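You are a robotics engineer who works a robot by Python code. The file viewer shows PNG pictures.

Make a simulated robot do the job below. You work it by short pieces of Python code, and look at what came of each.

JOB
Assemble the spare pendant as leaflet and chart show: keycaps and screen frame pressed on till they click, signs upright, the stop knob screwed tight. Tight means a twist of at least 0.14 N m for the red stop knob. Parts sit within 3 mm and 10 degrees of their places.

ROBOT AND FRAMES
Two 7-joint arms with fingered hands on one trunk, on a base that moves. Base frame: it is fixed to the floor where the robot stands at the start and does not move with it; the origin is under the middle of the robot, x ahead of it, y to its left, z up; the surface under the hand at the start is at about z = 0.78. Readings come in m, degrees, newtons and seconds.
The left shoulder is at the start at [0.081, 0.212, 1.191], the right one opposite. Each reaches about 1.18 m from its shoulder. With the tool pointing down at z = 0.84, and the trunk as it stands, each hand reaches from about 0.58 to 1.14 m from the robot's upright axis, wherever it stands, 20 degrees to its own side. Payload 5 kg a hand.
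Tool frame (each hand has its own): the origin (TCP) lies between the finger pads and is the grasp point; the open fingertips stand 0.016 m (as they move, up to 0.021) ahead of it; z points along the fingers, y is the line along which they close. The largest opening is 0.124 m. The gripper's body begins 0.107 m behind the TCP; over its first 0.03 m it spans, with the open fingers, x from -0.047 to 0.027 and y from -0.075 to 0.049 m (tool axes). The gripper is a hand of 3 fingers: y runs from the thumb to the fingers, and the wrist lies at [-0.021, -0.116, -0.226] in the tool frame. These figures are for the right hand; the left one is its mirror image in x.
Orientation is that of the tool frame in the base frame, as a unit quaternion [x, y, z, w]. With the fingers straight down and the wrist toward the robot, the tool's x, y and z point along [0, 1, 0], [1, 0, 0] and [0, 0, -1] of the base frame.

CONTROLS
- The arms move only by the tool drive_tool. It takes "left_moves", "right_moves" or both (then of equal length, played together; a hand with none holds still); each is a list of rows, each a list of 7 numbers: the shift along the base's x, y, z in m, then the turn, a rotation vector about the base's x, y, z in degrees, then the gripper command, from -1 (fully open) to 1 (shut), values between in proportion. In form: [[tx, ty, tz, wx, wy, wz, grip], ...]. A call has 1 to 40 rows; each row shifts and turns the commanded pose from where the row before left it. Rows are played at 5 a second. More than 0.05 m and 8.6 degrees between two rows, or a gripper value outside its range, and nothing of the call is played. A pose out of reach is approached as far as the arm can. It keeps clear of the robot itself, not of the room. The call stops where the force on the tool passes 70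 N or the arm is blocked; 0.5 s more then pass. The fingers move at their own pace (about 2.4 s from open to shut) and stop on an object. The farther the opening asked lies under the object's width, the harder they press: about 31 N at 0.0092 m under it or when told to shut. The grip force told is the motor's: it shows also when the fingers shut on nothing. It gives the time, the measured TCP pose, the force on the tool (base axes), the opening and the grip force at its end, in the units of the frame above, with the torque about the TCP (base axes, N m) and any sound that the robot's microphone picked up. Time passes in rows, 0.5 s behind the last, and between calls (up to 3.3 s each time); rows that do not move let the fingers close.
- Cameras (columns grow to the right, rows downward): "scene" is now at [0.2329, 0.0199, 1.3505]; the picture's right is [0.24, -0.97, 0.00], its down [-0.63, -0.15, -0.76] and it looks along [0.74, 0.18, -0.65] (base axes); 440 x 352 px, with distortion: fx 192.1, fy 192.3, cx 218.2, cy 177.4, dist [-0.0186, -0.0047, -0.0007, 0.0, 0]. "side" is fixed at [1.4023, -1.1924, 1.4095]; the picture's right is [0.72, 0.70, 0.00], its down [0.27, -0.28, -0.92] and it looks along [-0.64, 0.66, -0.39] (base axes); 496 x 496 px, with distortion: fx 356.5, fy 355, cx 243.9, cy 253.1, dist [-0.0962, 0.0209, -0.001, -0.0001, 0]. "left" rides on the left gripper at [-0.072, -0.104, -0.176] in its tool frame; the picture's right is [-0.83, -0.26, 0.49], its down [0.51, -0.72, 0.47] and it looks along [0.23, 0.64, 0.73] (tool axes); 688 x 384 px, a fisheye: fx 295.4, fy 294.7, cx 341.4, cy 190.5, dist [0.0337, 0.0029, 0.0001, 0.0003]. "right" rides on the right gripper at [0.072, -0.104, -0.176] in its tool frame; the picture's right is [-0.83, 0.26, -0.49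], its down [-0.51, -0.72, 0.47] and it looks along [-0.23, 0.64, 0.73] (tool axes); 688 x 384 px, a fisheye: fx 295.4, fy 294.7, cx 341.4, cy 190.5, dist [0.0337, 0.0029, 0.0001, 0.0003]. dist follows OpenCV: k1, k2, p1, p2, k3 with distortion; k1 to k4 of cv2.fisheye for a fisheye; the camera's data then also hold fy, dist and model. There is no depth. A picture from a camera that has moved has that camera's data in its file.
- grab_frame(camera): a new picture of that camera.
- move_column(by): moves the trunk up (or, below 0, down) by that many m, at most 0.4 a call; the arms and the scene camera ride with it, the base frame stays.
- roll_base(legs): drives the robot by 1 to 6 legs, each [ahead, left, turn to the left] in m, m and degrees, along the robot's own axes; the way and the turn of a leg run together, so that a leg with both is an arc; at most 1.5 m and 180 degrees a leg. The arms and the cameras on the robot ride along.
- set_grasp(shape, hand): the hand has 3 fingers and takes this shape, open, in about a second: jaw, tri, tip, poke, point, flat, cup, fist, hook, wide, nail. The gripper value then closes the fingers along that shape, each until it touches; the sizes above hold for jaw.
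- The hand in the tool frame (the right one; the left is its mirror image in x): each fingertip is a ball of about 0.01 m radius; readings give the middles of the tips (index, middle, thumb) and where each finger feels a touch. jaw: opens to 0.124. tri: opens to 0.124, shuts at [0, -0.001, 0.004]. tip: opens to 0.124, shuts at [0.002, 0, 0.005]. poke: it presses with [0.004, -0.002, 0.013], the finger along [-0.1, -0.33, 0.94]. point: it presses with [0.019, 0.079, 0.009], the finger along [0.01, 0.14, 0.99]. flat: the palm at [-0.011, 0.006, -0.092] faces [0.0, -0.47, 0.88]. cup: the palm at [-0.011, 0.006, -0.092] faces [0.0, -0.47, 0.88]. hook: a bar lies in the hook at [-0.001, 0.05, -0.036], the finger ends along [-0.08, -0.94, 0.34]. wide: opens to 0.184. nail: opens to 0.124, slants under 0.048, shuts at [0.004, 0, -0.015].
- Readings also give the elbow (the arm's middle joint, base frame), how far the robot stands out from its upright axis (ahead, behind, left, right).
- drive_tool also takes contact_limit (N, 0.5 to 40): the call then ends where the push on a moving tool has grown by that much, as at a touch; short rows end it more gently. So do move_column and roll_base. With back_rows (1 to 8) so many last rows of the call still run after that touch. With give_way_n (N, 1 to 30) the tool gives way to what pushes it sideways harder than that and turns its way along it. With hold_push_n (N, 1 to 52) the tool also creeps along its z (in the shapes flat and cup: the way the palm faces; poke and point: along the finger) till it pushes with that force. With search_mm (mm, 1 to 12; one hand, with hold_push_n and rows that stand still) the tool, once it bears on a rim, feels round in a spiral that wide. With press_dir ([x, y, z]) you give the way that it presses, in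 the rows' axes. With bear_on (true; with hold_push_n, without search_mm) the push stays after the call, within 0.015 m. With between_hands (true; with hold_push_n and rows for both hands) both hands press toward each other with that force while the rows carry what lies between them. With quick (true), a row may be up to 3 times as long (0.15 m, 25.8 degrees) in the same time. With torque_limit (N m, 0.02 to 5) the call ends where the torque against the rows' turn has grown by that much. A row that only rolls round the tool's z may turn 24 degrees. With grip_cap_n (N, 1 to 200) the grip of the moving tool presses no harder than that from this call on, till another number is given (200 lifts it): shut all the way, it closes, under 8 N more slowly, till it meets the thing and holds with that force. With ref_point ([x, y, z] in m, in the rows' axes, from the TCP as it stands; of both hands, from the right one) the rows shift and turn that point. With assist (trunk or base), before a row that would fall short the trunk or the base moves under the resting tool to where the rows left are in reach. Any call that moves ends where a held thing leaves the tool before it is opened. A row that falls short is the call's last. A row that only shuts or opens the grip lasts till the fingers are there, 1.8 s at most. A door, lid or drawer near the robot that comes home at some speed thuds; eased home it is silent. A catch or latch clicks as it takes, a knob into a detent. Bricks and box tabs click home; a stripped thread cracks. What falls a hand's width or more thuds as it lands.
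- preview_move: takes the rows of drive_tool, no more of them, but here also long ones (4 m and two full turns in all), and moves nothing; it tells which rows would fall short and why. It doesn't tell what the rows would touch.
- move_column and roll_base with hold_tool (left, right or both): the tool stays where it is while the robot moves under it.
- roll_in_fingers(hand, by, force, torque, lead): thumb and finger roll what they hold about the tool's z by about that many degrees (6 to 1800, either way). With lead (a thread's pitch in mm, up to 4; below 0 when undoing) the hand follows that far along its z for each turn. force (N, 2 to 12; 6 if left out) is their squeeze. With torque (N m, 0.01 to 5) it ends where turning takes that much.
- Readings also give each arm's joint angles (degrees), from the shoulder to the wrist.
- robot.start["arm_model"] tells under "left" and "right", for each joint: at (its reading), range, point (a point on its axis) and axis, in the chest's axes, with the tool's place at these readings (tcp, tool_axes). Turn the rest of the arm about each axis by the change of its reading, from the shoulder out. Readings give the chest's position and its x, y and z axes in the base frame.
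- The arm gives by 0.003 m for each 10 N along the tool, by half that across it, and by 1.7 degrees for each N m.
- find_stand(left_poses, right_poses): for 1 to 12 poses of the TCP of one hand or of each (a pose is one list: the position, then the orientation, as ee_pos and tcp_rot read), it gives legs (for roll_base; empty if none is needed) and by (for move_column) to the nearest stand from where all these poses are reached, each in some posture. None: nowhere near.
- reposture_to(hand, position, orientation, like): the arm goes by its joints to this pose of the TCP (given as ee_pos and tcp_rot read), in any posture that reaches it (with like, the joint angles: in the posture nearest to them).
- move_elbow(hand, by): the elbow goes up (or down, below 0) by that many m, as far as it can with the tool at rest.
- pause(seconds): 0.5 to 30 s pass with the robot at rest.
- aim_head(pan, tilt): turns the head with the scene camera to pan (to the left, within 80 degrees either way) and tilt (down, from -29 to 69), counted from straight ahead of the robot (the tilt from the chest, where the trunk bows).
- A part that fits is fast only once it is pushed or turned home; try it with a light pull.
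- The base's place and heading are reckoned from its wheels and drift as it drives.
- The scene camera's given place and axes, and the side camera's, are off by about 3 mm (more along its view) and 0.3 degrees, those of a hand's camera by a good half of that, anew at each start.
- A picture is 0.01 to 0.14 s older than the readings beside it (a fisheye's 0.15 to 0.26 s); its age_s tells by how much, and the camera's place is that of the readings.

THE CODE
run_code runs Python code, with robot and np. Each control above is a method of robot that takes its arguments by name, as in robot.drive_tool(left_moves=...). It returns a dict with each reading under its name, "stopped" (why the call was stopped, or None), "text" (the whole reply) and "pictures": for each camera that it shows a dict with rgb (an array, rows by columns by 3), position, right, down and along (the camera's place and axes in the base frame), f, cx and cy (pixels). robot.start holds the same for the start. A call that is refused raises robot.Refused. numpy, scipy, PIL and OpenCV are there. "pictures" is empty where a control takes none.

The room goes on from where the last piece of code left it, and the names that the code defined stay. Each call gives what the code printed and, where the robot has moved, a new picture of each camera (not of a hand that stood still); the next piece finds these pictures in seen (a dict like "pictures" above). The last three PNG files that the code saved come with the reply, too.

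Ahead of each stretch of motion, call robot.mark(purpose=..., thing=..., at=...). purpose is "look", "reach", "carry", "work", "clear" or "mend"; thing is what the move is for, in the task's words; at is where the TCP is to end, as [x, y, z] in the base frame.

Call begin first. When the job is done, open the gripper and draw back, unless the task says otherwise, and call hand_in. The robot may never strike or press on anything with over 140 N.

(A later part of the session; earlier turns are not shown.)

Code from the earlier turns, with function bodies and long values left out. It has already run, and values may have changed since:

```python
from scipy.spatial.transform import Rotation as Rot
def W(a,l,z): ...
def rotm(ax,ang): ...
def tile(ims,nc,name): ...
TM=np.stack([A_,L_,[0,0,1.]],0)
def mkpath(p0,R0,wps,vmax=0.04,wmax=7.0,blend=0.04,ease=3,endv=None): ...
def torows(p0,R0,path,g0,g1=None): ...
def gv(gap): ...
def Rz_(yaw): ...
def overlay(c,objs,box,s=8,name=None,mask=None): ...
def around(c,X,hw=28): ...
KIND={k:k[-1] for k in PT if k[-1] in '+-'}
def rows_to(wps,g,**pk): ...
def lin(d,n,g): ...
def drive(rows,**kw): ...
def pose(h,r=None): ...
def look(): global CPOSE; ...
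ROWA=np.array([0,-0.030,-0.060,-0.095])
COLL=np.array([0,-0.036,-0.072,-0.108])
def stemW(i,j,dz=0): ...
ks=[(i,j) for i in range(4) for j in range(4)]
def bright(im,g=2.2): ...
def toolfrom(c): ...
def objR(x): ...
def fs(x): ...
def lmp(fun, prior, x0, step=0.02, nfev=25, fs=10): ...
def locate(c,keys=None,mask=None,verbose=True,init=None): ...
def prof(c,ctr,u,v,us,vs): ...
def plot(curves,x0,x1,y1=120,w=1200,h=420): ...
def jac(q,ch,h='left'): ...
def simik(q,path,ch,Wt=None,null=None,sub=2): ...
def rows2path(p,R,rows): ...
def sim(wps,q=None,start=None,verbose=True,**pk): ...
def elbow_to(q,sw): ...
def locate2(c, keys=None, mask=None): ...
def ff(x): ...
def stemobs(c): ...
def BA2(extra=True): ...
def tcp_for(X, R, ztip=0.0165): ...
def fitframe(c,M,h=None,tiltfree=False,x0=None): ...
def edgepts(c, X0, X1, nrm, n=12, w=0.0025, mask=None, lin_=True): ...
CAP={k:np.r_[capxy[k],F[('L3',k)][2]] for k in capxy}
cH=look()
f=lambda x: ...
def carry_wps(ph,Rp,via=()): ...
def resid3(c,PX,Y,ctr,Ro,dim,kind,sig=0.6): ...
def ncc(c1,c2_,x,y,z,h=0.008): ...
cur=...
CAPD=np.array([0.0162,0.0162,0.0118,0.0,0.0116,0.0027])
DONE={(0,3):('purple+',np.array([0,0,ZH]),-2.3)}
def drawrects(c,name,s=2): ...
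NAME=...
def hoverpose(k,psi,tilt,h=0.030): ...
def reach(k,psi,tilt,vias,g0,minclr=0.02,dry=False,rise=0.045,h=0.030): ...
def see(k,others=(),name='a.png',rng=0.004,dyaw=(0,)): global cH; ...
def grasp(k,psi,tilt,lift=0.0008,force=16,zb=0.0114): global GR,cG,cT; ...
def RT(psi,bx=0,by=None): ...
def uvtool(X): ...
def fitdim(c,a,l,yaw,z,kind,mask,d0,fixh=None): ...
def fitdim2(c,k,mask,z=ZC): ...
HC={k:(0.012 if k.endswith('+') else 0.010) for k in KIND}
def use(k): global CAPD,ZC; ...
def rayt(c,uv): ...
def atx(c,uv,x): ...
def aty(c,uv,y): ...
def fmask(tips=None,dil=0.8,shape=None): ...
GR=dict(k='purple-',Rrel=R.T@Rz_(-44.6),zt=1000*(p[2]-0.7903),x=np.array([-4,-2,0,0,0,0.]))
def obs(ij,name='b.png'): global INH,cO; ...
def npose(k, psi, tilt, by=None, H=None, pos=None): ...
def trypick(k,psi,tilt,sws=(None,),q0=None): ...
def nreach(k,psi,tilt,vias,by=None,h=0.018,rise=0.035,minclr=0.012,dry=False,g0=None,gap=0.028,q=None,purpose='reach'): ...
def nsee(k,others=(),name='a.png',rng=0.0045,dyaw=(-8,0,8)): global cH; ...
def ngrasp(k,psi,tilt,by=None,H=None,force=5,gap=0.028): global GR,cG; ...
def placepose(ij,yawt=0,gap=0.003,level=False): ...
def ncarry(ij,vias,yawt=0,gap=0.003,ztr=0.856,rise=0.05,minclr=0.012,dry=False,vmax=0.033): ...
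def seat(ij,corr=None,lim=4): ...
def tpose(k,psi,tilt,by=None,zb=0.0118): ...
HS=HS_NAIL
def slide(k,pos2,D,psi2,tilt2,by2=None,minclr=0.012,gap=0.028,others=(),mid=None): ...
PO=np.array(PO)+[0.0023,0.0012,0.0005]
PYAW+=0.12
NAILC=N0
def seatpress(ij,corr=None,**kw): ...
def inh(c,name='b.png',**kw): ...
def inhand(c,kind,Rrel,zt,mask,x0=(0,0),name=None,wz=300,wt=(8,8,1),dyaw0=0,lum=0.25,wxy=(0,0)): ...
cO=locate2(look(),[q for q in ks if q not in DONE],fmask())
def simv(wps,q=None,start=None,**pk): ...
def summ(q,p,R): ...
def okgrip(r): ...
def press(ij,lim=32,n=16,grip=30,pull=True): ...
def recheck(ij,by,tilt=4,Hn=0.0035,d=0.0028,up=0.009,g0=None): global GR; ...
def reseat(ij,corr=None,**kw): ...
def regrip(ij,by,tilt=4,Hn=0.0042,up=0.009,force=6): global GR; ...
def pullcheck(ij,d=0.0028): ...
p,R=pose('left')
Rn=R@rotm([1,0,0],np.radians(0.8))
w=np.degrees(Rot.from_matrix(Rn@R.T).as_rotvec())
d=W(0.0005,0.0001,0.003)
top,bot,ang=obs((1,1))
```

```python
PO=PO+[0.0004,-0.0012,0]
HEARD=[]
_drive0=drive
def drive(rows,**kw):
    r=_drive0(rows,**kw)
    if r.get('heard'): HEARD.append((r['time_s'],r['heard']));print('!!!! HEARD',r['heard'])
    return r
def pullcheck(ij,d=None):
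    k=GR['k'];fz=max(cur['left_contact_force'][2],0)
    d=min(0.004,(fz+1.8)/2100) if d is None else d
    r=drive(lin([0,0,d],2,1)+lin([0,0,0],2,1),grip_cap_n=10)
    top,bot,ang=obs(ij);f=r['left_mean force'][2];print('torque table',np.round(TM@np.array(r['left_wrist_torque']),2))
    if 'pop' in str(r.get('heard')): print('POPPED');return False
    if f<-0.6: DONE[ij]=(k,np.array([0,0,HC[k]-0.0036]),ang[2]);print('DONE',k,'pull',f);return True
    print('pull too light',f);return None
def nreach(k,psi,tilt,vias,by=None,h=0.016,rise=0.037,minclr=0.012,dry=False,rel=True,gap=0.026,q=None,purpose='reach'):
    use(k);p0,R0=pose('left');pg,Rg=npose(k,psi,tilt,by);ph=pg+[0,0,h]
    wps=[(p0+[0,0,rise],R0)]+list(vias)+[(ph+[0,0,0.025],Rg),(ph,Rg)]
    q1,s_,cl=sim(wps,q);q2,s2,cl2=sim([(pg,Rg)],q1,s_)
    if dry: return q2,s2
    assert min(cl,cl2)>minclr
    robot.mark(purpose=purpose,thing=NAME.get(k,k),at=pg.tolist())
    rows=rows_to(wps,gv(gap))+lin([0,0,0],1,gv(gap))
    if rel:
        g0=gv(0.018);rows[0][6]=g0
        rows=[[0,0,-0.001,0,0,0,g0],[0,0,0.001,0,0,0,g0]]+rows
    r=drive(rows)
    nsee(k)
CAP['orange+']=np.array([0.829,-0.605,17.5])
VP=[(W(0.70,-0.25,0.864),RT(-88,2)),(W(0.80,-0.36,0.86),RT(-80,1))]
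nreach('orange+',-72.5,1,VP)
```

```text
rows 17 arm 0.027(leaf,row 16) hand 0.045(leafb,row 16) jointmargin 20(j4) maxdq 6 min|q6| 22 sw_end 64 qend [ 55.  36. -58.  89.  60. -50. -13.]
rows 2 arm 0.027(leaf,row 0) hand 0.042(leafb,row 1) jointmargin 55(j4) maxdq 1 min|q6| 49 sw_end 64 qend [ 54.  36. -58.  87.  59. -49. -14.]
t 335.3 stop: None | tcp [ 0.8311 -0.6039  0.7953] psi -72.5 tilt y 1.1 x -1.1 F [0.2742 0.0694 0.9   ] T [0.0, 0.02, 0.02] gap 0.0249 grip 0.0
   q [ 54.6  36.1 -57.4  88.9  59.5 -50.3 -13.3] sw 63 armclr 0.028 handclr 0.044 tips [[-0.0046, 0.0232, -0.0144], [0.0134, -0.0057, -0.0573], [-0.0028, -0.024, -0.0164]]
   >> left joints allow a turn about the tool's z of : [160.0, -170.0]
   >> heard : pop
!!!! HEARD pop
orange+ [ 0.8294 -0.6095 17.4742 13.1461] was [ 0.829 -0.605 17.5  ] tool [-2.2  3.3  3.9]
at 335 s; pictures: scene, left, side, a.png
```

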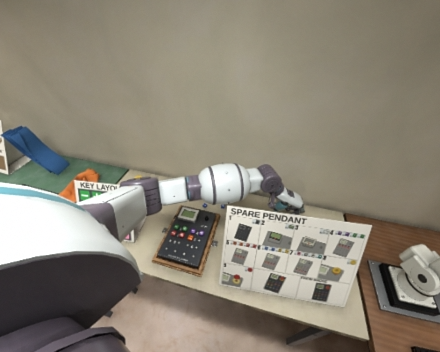

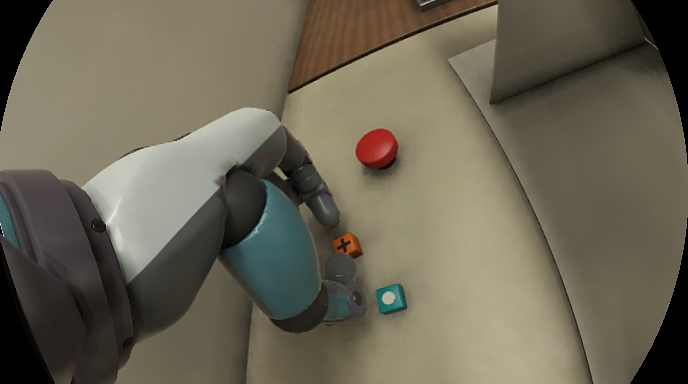

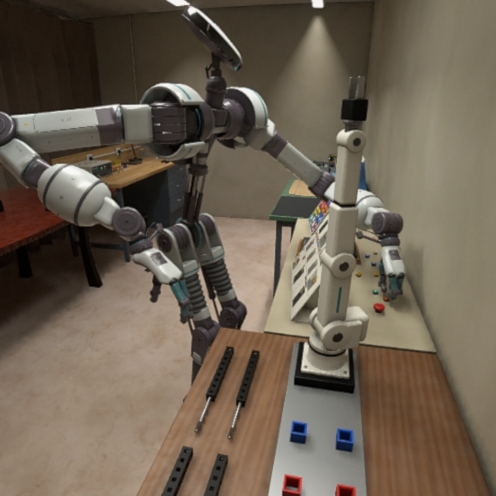

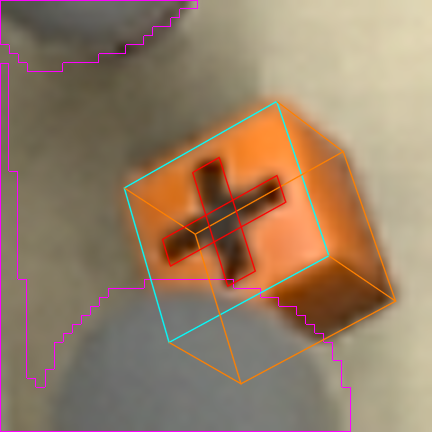

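```python
nsee('orange+',('teal',),name='c.png');cKnob2=cH
r=ngrasp('orange+',-72.5,1,-1.5,H=0.0040,gap=0.026)
assert okgrip(r)
def setzt(r):
    t=r['left_touch'];m=500*(t[0][2]+t[2][2]);GR['zt']=float(np.clip(0.5*max(GR['zt']+0.3,-10.3)+0.5*np.clip(m-1.3,-10.3,-8),-10.3,-8));print('zt',GR['zt'])
setzt(r)
ncarry((1,3),[(W(0.80,-0.38,0.86),RT(-80,1)),(W(0.72,-0.285,0.866),RT(-88,1))],ztr=0.860,minclr=0.012)
```

```text
teal [ 0.7962 -0.5651  7.5955 12.1618] was [ 0.797  -0.5635  8.    ] tool [-20.4 -49.    4.4]
orange+ [ 0.8294 -0.6095 17.4149 12.2607] was [ 0.8294 -0.6095 17.4742] tool [-2.2  3.3  3.9]
t 338.0 stop: None | tcp [ 0.833  -0.609   0.7834] psi -72.5 tilt y 1.1 x -1.1 F [0.2742 0.0694 1.6   ] T [0.0, -0.03, 0.0] gap 0.0082 grip 5.1
   q [ 54.3  35.  -57.7  87.   59.3 -49.4 -14.1] sw 63 armclr 0.025 handclr 0.044 tips [[-0.0063, 0.0117, -0.0134], [0.0137, -0.0047, -0.0654], [-0.0029, -0.0182, -0.0163]]
   >> left_mean force : [0.23, 0.27, 0.42]
   >> left_touch : [[-0.003, 0.0047, -0.0071], None, [-0.0014, -0.012, -0.0097]]
   >> right_mean force : [-0.26, 0.14, -0.23]
   >> left joints allow a turn about the tool's z of : [160.0, -180.0]
expected [ -3.8  -1.7 -10.2]
inhand [ -1.61  -2.42 -10.17  -1.08   1.06   0.26] e 8.0 touch y -3.6 site y -2.3
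zt -9.787556059681393
rows 20 arm 0.025(leaf,row 0) hand 0.041(leaf,row 17) jointmargin 18(j4) maxdq 4 min|q6| 29 sw_end 108 qend [ 28.  84. -55. 124.  88. -29. -44.]
[ 0.6036 -0.2786  0.828 ] [-88.4862   0.9909  -1.2805]
t 342.7 stop: None | tcp [ 0.604  -0.2783  0.8262] psi -88.5 tilt y 0.9 x -1.5 F [-0.2395 -0.2065 -0.2   ] T [-0.02, -0.01, 0.01] gap 0.0081 grip 4.7
   q [ 26.5  83.3 -52.9 123.4  88.7 -28.8 -45.1] sw 108 armclr 0.098 handclr 0.050 tips [[-0.0063, 0.0117, -0.0134], [0.0131, -0.0042, -0.0682], [-0.0029, -0.0182, -0.0163]]
   >> left_touch : [[-0.0015, 0.0054, -0.0069], None, [0.0008, -0.0125, -0.0065]]
   >> left joints allow a turn about the tool's z of : [180.0, -10.0]
pnp n 7 shift [1.1082 0.7985 1.6897] rot [-0.0164  0.0994  0.021 ] err med 0.13 max 0.18
inhand [-1.84 -2.96 -9.78 -1.56  0.76 -0.27] e 2.7 touch y -3.6 site y -2.3
tcp [ 0.6033 -0.2778  0.8269] [-88.4995   0.7498  -1.4159] 
   top [-0.44  1.37 13.45] bottom [-0.33  1.29  1.45] ang [-0.4 -0.5 -0.5]
at 343 s; pictures: scene, left, side, c.png, b.png
```

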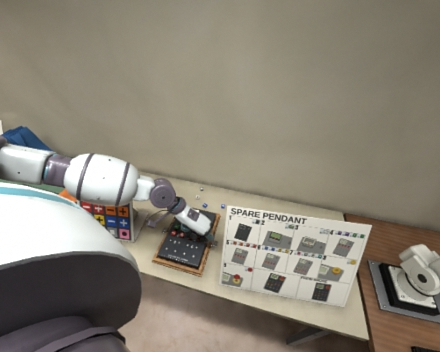

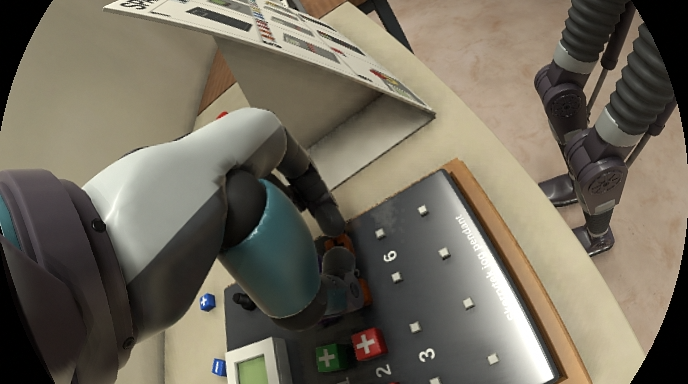

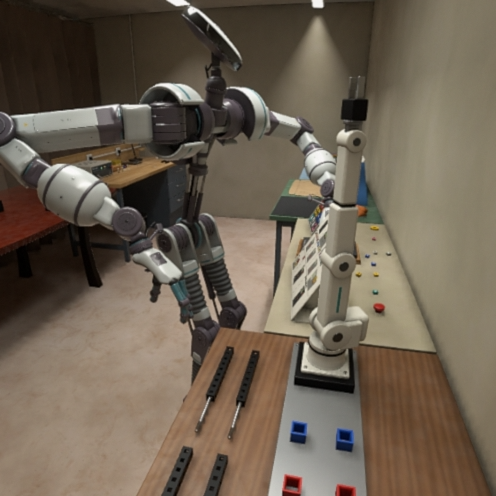

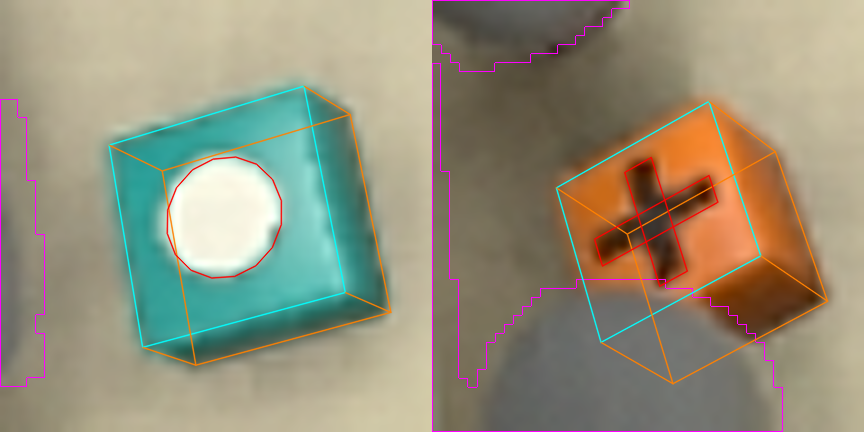

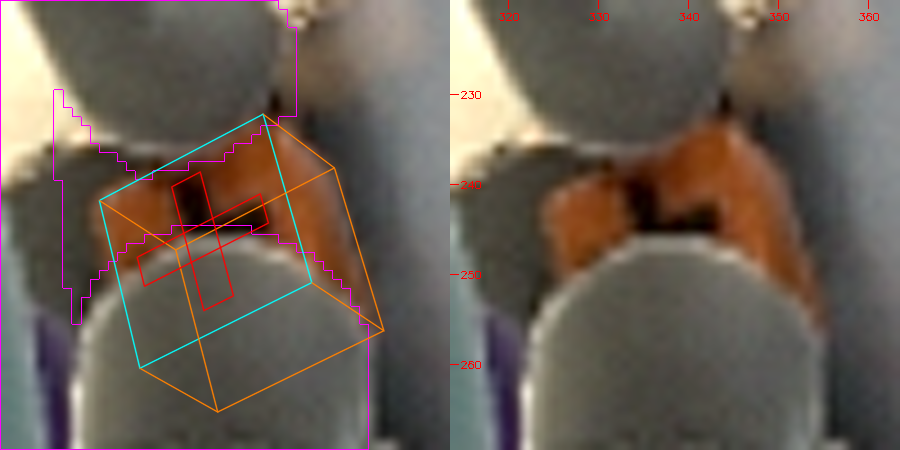

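```python
import inspect
obs((1,3))
from PIL import Image
Image.fromarray(cO['rgb']).resize((1376,768),Image.LANCZOS).save('a.png')
```

```text
pnp n 7 shift [1.0955 0.7913 1.6816] rot [-0.0158  0.0955  0.0216] err med 0.12 max 0.18
inhand [-1.86 -2.96 -9.78 -1.48  0.71 -0.23] e 2.7 touch y -3.6 site y -2.3
tcp [ 0.6033 -0.2778  0.8269] [-88.499    0.7537  -1.4154] 
   top [-0.46  1.37 13.44] bottom [-0.36  1.3   1.44] ang [-0.3 -0.5 -0.4]
at 343 s; pictures: b.png, a.png
```

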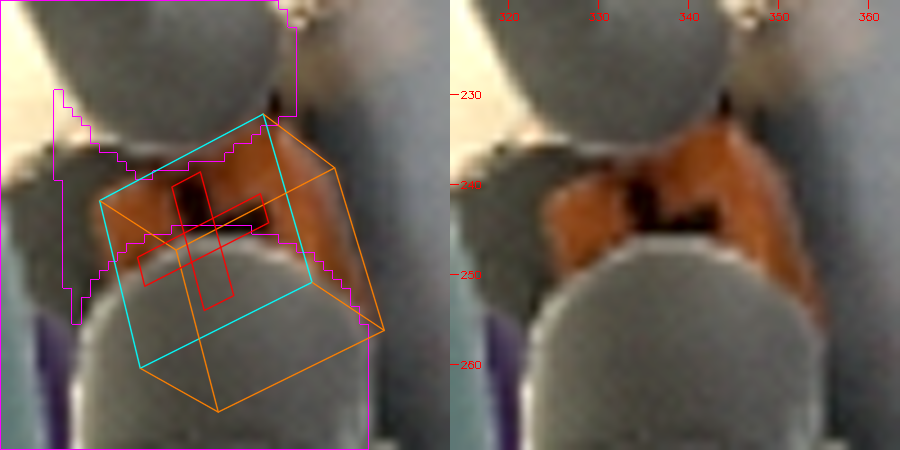

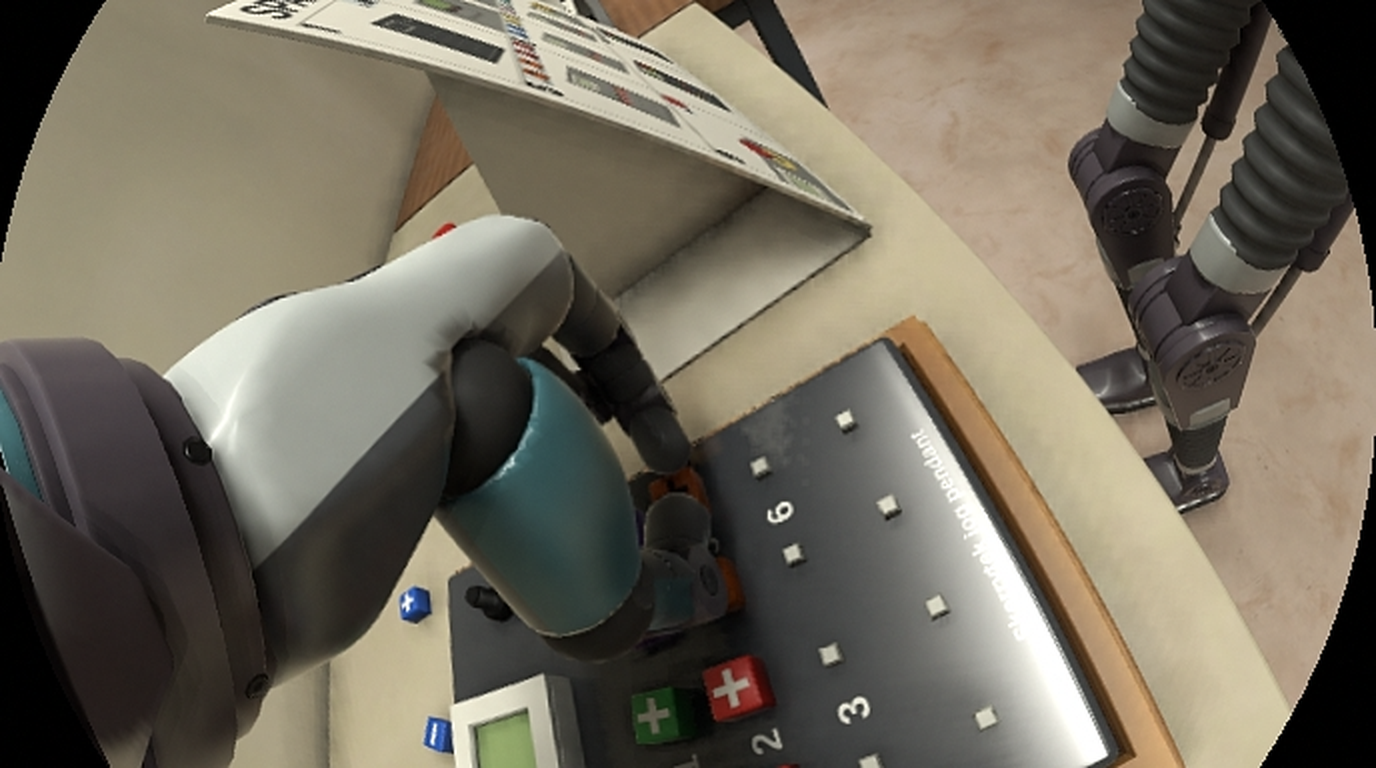

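```python
seatpress((1,3),(-0.15,1.05),pull=False)
print(cur['left_contact_force'],cur['left_touch'])
```

```text
t 345.1 stop: stopped in row 9 (left hand): the force on the tool changed by as much as was asked; the commanded pose now lies on the row's line, as far along as the tool got | tcp [ 0.6033 -0.2798  0.823 ] psi -88.5 tilt y 0.9 x -1.5 F [ 0.4295 -0.256   1.2   ] T [-0.01, 0.02, 0.02] gap 0.0082 grip 5.1
   q [ 26.4  83.  -53.  123.2  88.3 -28.8 -44.9] sw 108 armclr 0.096 handclr 0.050 tips [[-0.0063, 0.0117, -0.0134], [0.0131, -0.0042, -0.0682], [-0.0029, -0.0182, -0.0163]]
   >> left_touch : [[-0.0013, 0.0056, -0.007], None, [0.0008, -0.0119, -0.0073]]
   >> left joints allow a turn about the tool's z of : [180.0, -10.0]
   >> stopped in row 9 (left hand) : the force on the tool changed by as much as was asked; the commanded pose now lies on the row's line, as far along as the tool got
pnp n 7 shift [-0.9424  0.0132  1.0042] rot [ 0.0461  0.0772 -0.0497] err med 0.07 max 0.26
inhand [-1.83 -2.92 -9.78 -1.53  0.59 -0.17] e 2.5 touch y -3.2 site y -2.3
tcp [ 0.6031 -0.2787  0.8235] [-88.4756   0.7465  -1.4061] 
   top [-0.64  0.34 10.03] bottom [-0.57  0.28 -1.97] ang [-0.3 -0.4 -0.5]
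t 348.0 stop: stopped in row 12 (left hand): the force on the tool changed by as much as was asked; the commanded pose now lies on the row's line, as far along as the tool got | tcp [ 0.6029 -0.2798  0.8214] psi -88.5 tilt y 0.9 x -1.5 F [-0.6558  1.4387  4.    ] T [-0.01, 0.1, 0.01] gap 0.0065 grip 29.9
   q [ 26.3  82.7 -52.8 123.   88.3 -28.9 -45. ] sw 107 armclr 0.095 handclr 0.051 tips [[-0.0069, 0.0119, -0.0127], [0.0125, -0.0026, -0.0712], [-0.0018, -0.0194, -0.0158]]
   >> left_touch : [[-0.0006, 0.0054, -0.0058], None, [-0.0001, -0.0125, -0.0068]]
   >> left joints allow a turn about the tool's z of : [180.0, -10.0]
   >> heard : snap
   >> stopped in row 12 (left hand) : the force on the tool changed by as much as was asked; the commanded pose now lies on the row's line, as far along as the tool got
!!!! HEARD snap
torque table [0.04 0.09 0.01]
pnp n 7 shift [ 0.8289  0.3197 -0.7643] rot [0.1005 0.0985 0.0523] err med 0.07 max 0.26
inhand [-2.13 -2.99 -9.78 -1.33 -0.25  0.03] e 3.8 touch y -3.6 site y -2.8
tcp [ 0.6036 -0.2789  0.8219] [-88.4688   0.7293  -1.2503] 
   top [-0.44  0.26  8.45] bottom [-0.55  0.27 -3.55] ang [ 0.   0.5 -0.3]
NO SNAP
[-1.3, 0.9, 4.0] [[-0.0006, 0.0054, -0.0058], None, [-0.0001, -0.0125, -0.0068]]
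at 348 s; pictures: scene, left, side, b.png
```

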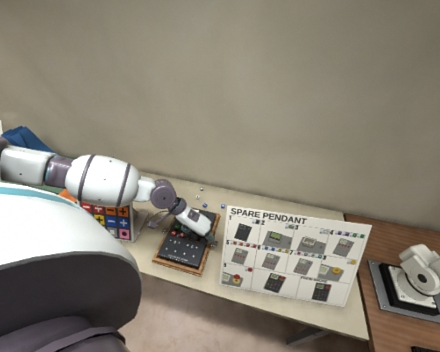

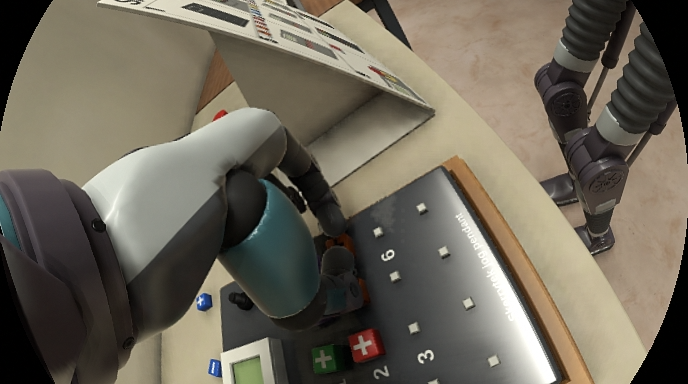

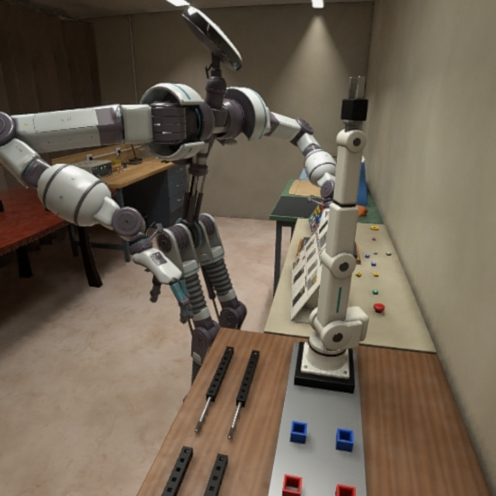

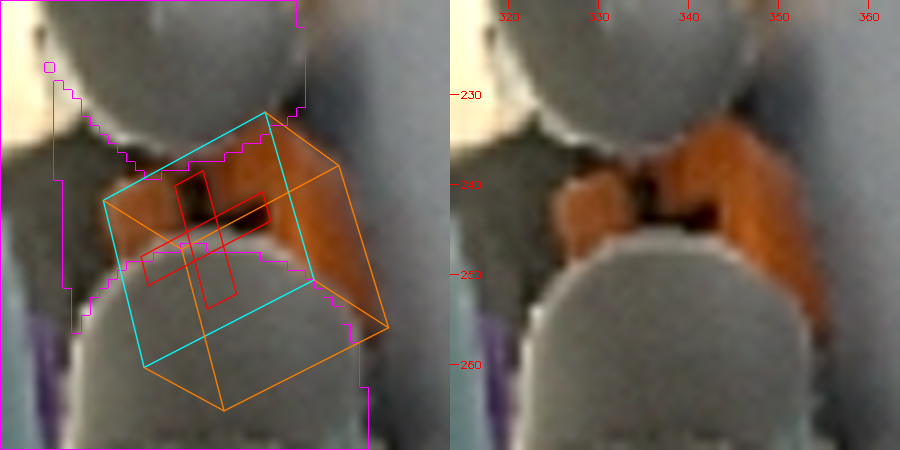

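```python
DONE[(1,3)]=('orange+',np.array([0,0,HC['orange+']-0.0036]),-0.3)
print(ROWA,COLL,NAILC); print(HS); print(HEARD)
Image.fromarray(bright(cO['rgb'],1.3)[150:384,200:500]).resize((1200,936),Image.LANCZOS).save('a.png')
```

```text
[ 0.    -0.03  -0.06  -0.095] [ 0.    -0.036 -0.072 -0.108] [-0.002  -0.0022 -0.0062]
[[-0.021  -0.083  -0.182   0.043 ]
 [-0.015  -0.05   -0.14    0.038 ]
 [-0.01   -0.02   -0.118   0.037 ]
 [-0.008   0.015  -0.105   0.034 ]
 [ 0.012   0.04   -0.09    0.016 ]
 [-0.018   0.04   -0.09    0.016 ]
 [-0.016   0.04   -0.045   0.013 ]
 [ 0.     -0.055  -0.11    0.022 ]
 [ 0.072  -0.104  -0.176   0.028 ]
 [ 0.03   -0.095  -0.18    0.02  ]
 [ 0.0034  0.024  -0.015   0.009 ]
 [ 0.003   0.045  -0.017   0.011 ]
 [ 0.002   0.07   -0.035   0.012 ]
 [ 0.002   0.065  -0.06    0.013 ]
 [ 0.0025 -0.025  -0.017   0.01  ]
 [ 0.0025 -0.053  -0.029   0.013 ]
 [-0.     -0.058  -0.06    0.017 ]]
[(335.3, 'pop'), (348.0, 'snap')]
at 348 s; pictures: a.png
```

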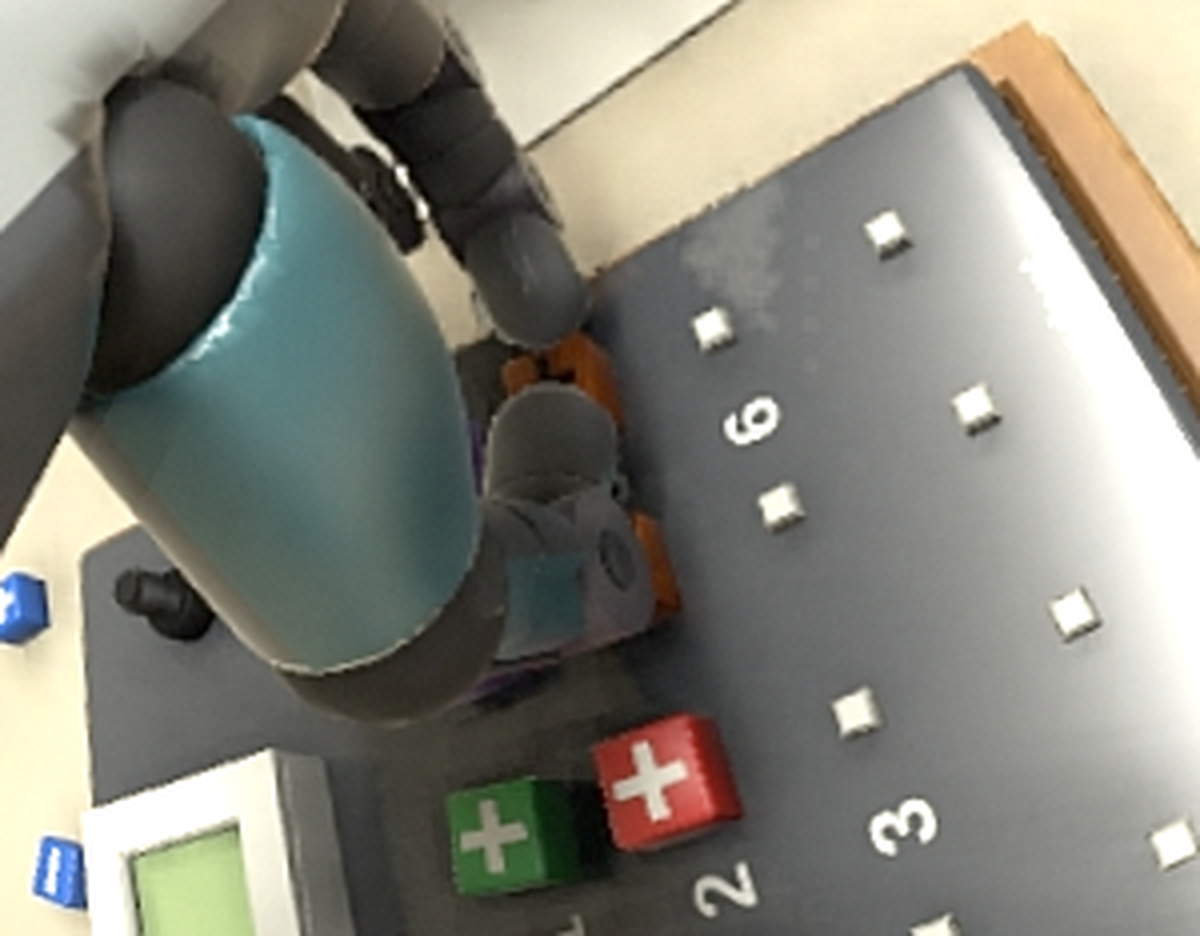

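```python
def regrip(ij,by,tilt=4,Hn=0.0042,up=0.009,force=6,dry=False):
    global GR
    k=DONE[ij][0];use(k)
    c_=locate2(look(),[q for q in ks if q not in DONE],fmask());p,R=toolfrom(c_)
    Rg=RT(-90,tilt,by);pg=stemW(*ij,HC[k]-0.0030-Hn)-Rg@NAILC
    g=gv(0.018)
    zt=max(p[2],pg[2])+up
    pa=p.copy();pa[2]=zt
    wps=[(np.r_[pg[:2],zt],Rg),(pg,Rg)]
    sim(wps,start=(pa,R))
    if dry: return
    robot.mark(purpose='mend',thing=NAME[k],at=pg.tolist())
    pre=[[0,0,-0.0015,0,0,0,1]] if cur['left_contact_force'][2]<2 else []
    dz=float(zt-p[2]+(0.0015 if pre else 0)-0.001)
    rows=pre+[[0,0,0,0,0,0,g],[0,0,0.001,0,0,0,g],[0,0,dz,0,0,0,g]]+torows(pa,R,mkpath(pa,R,wps,vmax=0.012,blend=0.004,ease=1),g)+[[0,0,0,0,0,0,1]]*2
    r=drive(rows,grip_cap_n=force,contact_limit=12)
    c_=locate2(look(),[q for q in ks if q not in DONE],fmask());p,R=toolfrom(c_)
    loc=1000*R.T@(stemW(*ij,HC[k]-0.0028)-p);print('cap top in tool',np.round(loc,1))
    GR=dict(k=k,Rrel=R.T@Rz_(PYAW),zt=loc[2],x=np.r_[loc,0,0,0],X=loc/1000)
    t=r['left_touch'];assert r['stopped'] is None and t[0] is not None and t[2] is not None
    obs(ij)
regrip((1,1),-2,tilt=2,dry=True);regrip((1,1),-2,tilt=4,dry=True)
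# where is the loose red plus?
c_=locate2(look(),[q for q in ks if q not in DONE],fmask())
ims=[]
for ij,dz in (((1,1),0.0084),((1,1),0.0100),((0,1),0.0084)):
    use('red+');X=stemW(*ij,dz);cb=dict(c_);cb['rgb']=bright(c_['rgb'],1.3)
    ims.append(overlay(cb,[(X,Rz_(PYAW),CAPD,'+' if False else KIND['red+'])],around(c_,X,28),8))
tile(ims,3,'a.png')
```

```text
pnp n 7 shift [ 0.8196  0.3106 -0.7661] rot [0.1028 0.0958 0.0532] err med 0.07 max 0.26
rows 5 arm 0.043(chart,row 4) hand 0.055(leaf,row 0) jointmargin 20(j4) maxdq 10 min|q6| 24 sw_end 120 qend [ 23.  91. -54. 120. 112. -24. -72.]
pnp n 7 shift [ 0.8188  0.3087 -0.7592] rot [0.1035 0.0974 0.0551] err med 0.07 max 0.26
rows 5 arm 0.047(chart,row 4) hand 0.055(leaf,row 0) jointmargin 20(j4) maxdq 10 min|q6| 21 sw_end 121 qend [ 23.  91. -55. 121. 111. -21. -72.]
pnp n 7 shift [ 0.8114  0.325  -0.7717] rot [0.0984 0.0928 0.052 ] err med 0.07 max 0.27
at 348 s; pictures: a.png
```

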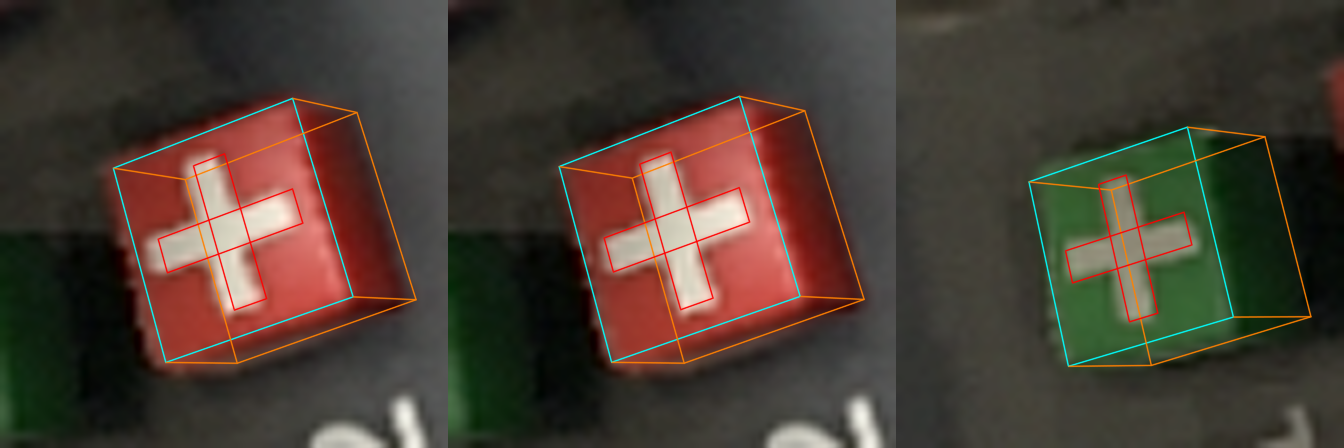

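```python
regrip((1,1),-2,tilt=2,Hn=0.0032)
print(cur['left_contact_force'],cur['left_touch'])
```

```text
pnp n 7 shift [ 0.8317  0.3252 -0.7678] rot [0.0986 0.0987 0.0507] err med 0.08 max 0.27
rows 5 arm 0.044(chart,row 4) hand 0.055(leaf,row 0) jointmargin 20(j4) maxdq 10 min|q6| 24 sw_end 120 qend [ 23.  91. -54. 120. 113. -24. -72.]
t 354.8 stop: None | tcp [ 0.6033 -0.2069  0.8236] psi -90.1 tilt y 2.2 x -2.3 F [0.3848 3.3796 9.3   ] T [0.03, 0.04, -0.01] gap 0.0076 grip 0.1
   q [ 22.4  91.2 -54.2 120.4 113.5 -23.1 -73. ] sw 120 armclr 0.044 handclr 0.086 tips [[-0.0063, 0.0136, -0.0135], [0.0131, -0.0061, -0.0571], [-0.0018, -0.0113, -0.0184]]
   >> left_mean force : [-1.9, 2.64, 7.69]
   >> left_touch : [None, None, [-0.0021, -0.0089, -0.0085]]
   >> right_mean force : [-0.34, 0.47, 0.06]
   >> left joints allow a turn about the tool's z of : [160.0, -10.0]
pnp n 8 shift [-0.0664  1.716   0.3132] rot [-0.0189  0.1493 -0.0673] err med 0.04 max 0.14
cap top in tool [-1.4 -1.7 -8.6]
Traceback (most recent call last):
  File "code182", line 1, in <module>
    regrip((1,1),-2,tilt=2,Hn=0.0032)
    ~~~~~~^^^^^^^^^^^^^^^^^^^^^^^^^^^
  File "code181", line 20, in regrip
    t=r['left_touch'];assert r['stopped'] is None and t[0] is not None and t[2] is not None
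                             ^^^^^^^^^^^^^^^^^^^^^^^^^^^^^^^^^^^^^^^^^^^^^^^^^^^^^^^^^^^^^^
AssertionError
at 355 s; pictures: scene, left, side
```

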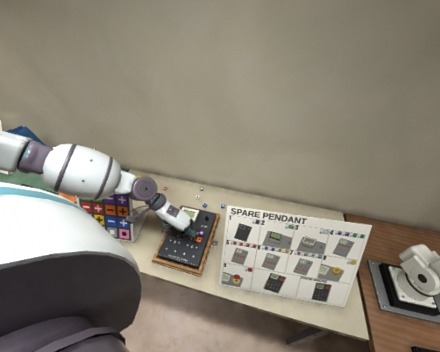

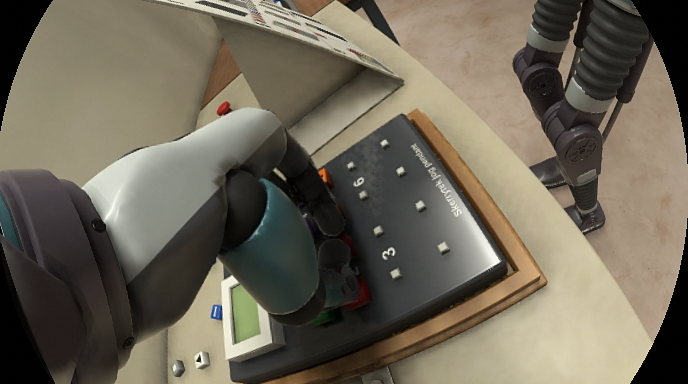

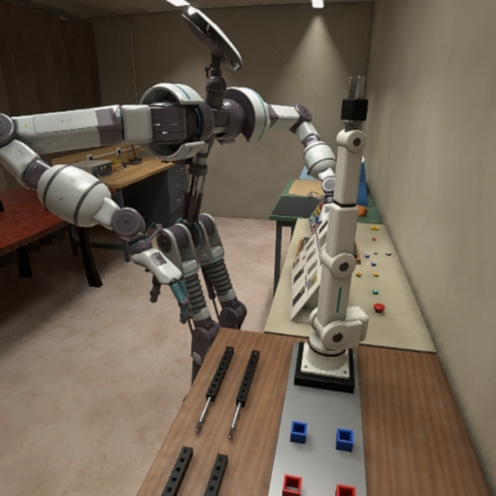

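```python
c=look();print(cur['text'])
Image.fromarray(bright(c['rgb'],1.8)[160:340,270:420]).resize((900,1080),Image.LANCZOS).save('a.png')
```

```text
time_s: 354.8
left_ee_pos: [0.6242, 0.1312, 0.8236]
left_tcp_rot: [0.964, 0.265, 0.024, 0.014]
left_contact_force: [-1.4, 3.1, 9.3]
left_mean force: [-1.9, 2.64, 7.69]
left_wrist_torque: [0.03, 0.04, -0.01]
left_finger_gap: 0.0076
left_finger_force: 0.1
left_shape: nail
left_fingertips: [[-0.0063, 0.0136, -0.0135], [0.0131, -0.0061, -0.0571], [-0.0018, -0.0113, -0.0184]]
left_touch: [-, -, [-0.0021, -0.0089, -0.0085]]
left_joint angles: [22.4, 91.2, -54.2, 120.4, 113.5, -23.1, -73.0]
left_elbow: [0.2634, 0.3757, 1.3368]
right_ee_pos: [0.6552, -0.7227, 0.8759]
right_tcp_rot: [0.672, 0.741, 0.0, 0.001]
right_contact_force: [0.0, 0.4, 0.2]
right_mean force: [-0.34, 0.47, 0.06]
right_wrist_torque: [0.02, -0.01, -0.02]
right_finger_gap: 0.124
right_finger_force: 0.0
right_shape: jaw
right_fingertips: [[0.0089, 0.0708, 0.0034], [-0.0157, 0.0716, 0.0048], [0.0006, -0.0718, 0.0014]]
right_joint angles: [103.5, 126.4, -137.4, 141.7, -163.9, 34.1, -126.4]
right_elbow: [0.2193, -0.9571, 1.3251]
left joints allow a turn about the tool's z of: [160.0, -10.0]
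trunk travel left (down, up): [-0.533, 0.03]
robot x, y, heading: [0.3416, -0.3152, 10.8]
stands out: [0.408, 0.329, 0.769, 0.703]
chest position: [0.3472, -0.3105, 1.3549]
chest axes: [[0.9547, 0.1781, -0.2382], [-0.1834, 0.983, 0.0001], [0.2342, 0.0436, 0.9712]]
head pan, tilt: [36.0, 44.0]
at 355 s; pictures: a.png
```

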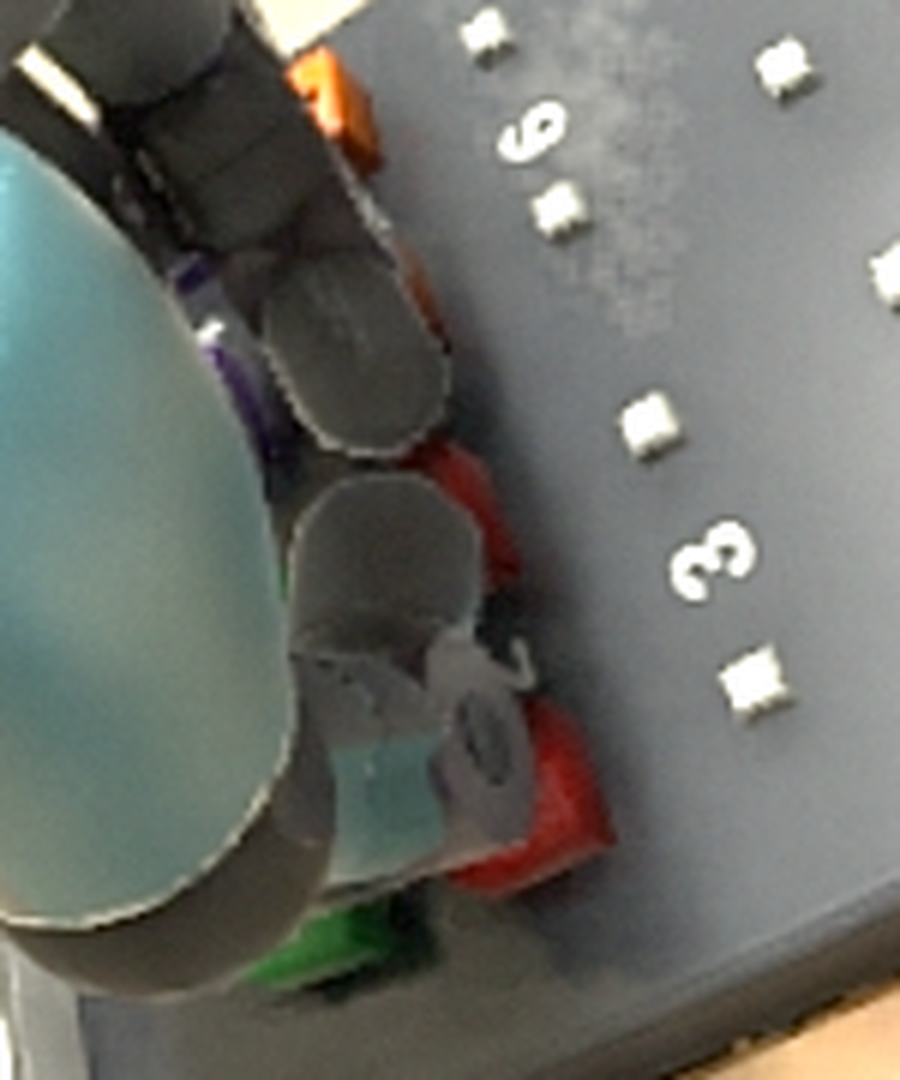

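```python
def regrip_end(ij,r,bot=-0.0022):
    global GR
    k=DONE[ij][0];use(k)
    c_=locate2(look(),[q for q in ks if q not in DONE],fmask());p,R=toolfrom(c_)
    loc=1000*R.T@(stemW(*ij,HC[k]+bot)-p);print('cap top in tool',np.round(loc,1))
    GR=dict(k=k,Rrel=R.T@Rz_(PYAW),zt=loc[2],x=np.r_[loc,0,0,0],X=loc/1000)
    t=r['left_touch'];assert r['stopped'] is None and t[0] is not None and t[2] is not None
    obs(ij)
g=gv(0.020);p,R=pose('left')
robot.mark(purpose='mend',thing=NAME['red+'],at=(p-[0,0,0.002]).tolist())
r=drive([[0,0,0.003,0,0,0,g],[0,0,0,0,0,0,g],[0,0,-0.002,0,0,0,g],[0,0,-0.0023,0,0,0,g],[0,0,0,0,0,0,g],[0,0,0,0,0,0,1],[0,0,0,0,0,0,1]],grip_cap_n=6,contact_limit=12)
regrip_end((1,1),r)
```

```text
t 357.6 stop: None | tcp [ 0.6041 -0.2072  0.82  ] psi -89.8 tilt y 2.0 x -2.2 F [-0.1074  1.5775  5.8   ] T [0.02, 0.03, 0.03] gap 0.0113 grip 6.7
   q [ 22.3  90.9 -54.2 120.1 113.3 -23.1 -72.9] sw 120 armclr 0.042 handclr 0.085 tips [[-0.0053, 0.0137, -0.0141], [0.0126, -0.0053, -0.0647], [-0.0018, -0.019, -0.0171]]
   >> left_mean force : [-0.62, 0.82, 5.18]
   >> left_touch : [[-0.0032, 0.0064, -0.009], None, [0.0004, -0.0147, -0.0083]]
   >> right_mean force : [-0.07, -0.27, 0.02]
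   >> left joints allow a turn about the tool's z of : [160.0, -10.0]
pnp n 8 shift [-0.2704  0.4848  0.2588] rot [ 0.0407  0.0066 -0.0823] err med 0.07 max 0.25
cap top in tool [ -1.9  -1.4 -12. ]
pnp n 8 shift [-0.2774  0.4889  0.2383] rot [ 0.0377  0.003  -0.0837] err med 0.07 max 0.24
inhand [ -2.47  -1.7  -12.01  -1.44  -0.38   0.54] e 2.6 touch y -4.1 site y -1.6
tcp [ 0.6036 -0.2058  0.821 ] [-89.9356   1.9767  -2.1392] 
   top [-0.56  0.28  9.76] bottom [-0.64  0.4  -2.24] ang [ 0.5  0.4 -1.4]
at 358 s; pictures: scene, left, side, b.png
```

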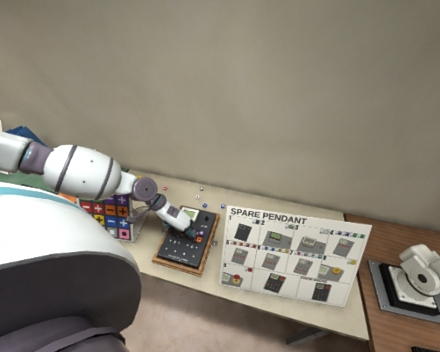

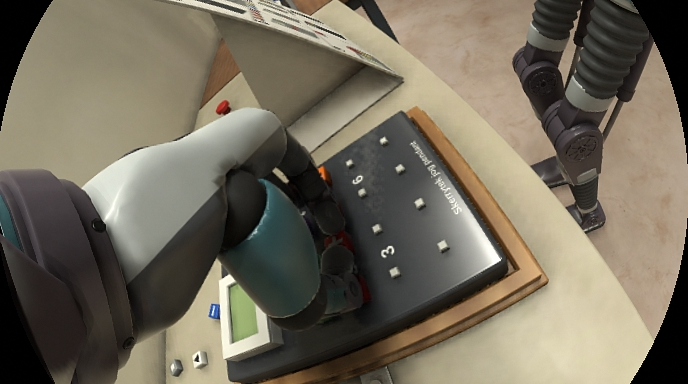

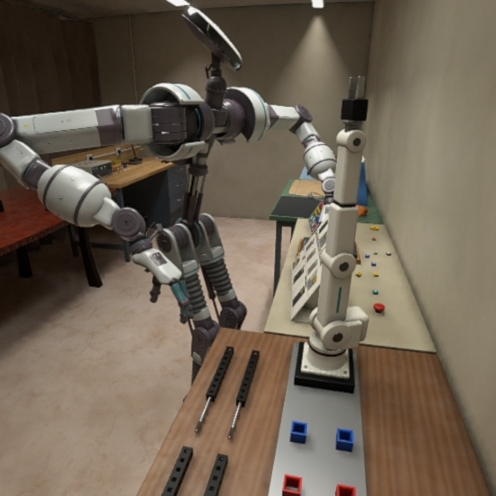

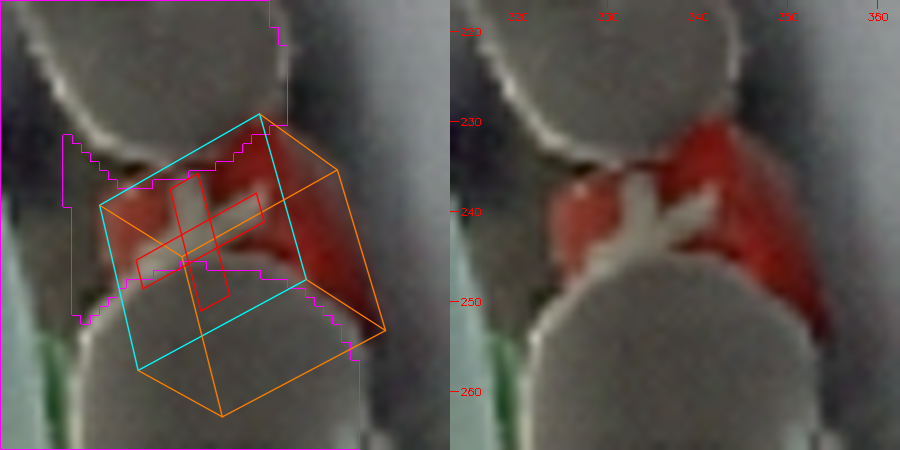

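```python
DONE.pop((1,1))
p,R=pose('left');robot.mark(purpose='mend',thing=NAME['red+'],at=(p+[0,0,0.007]).tolist())
r=drive(lin([0,0,0.0075],3,1)+lin([0,0,0],1,1))
obs((1,1))
```

```text
t 358.8 stop: None | tcp [ 0.6017 -0.2061  0.826 ] psi -90.0 tilt y 2.0 x -2.2 F [ 0.1735 -0.6855  0.8   ] T [0.0, 0.01, -0.01] gap 0.0099 grip 6.0
   q [ 22.4  91.6 -54.1 120.6 114.1 -23.1 -73.3] sw 121 armclr 0.044 handclr 0.086 tips [[-0.0053, 0.0137, -0.0141], [0.0132, -0.0018, -0.0705], [-0.0029, -0.0181, -0.0162]]
   >> left_touch : [[-0.0014, 0.0068, -0.0065], None, [0.0003, -0.0105, -0.0071]]
   >> left joints allow a turn about the tool's z of : [160.0, -10.0]
pnp n 8 shift [-0.356   2.1323  1.2197] rot [0.056  0.0377 0.0874] err med 0.08 max 0.16
inhand [ -2.9   -2.2  -12.    -2.14   0.01   0.04] e 2.6 touch y -1.9 site y -1.2
tcp [ 0.6037 -0.2057  0.8272] [-89.9475   1.9704  -2.2891] 
   top [-0.9   0.96 15.87] bottom [-0.9   0.94  3.87] ang [-0.1 -0.  -2.2]
at 359 s; pictures: scene, left, side, b.png
```

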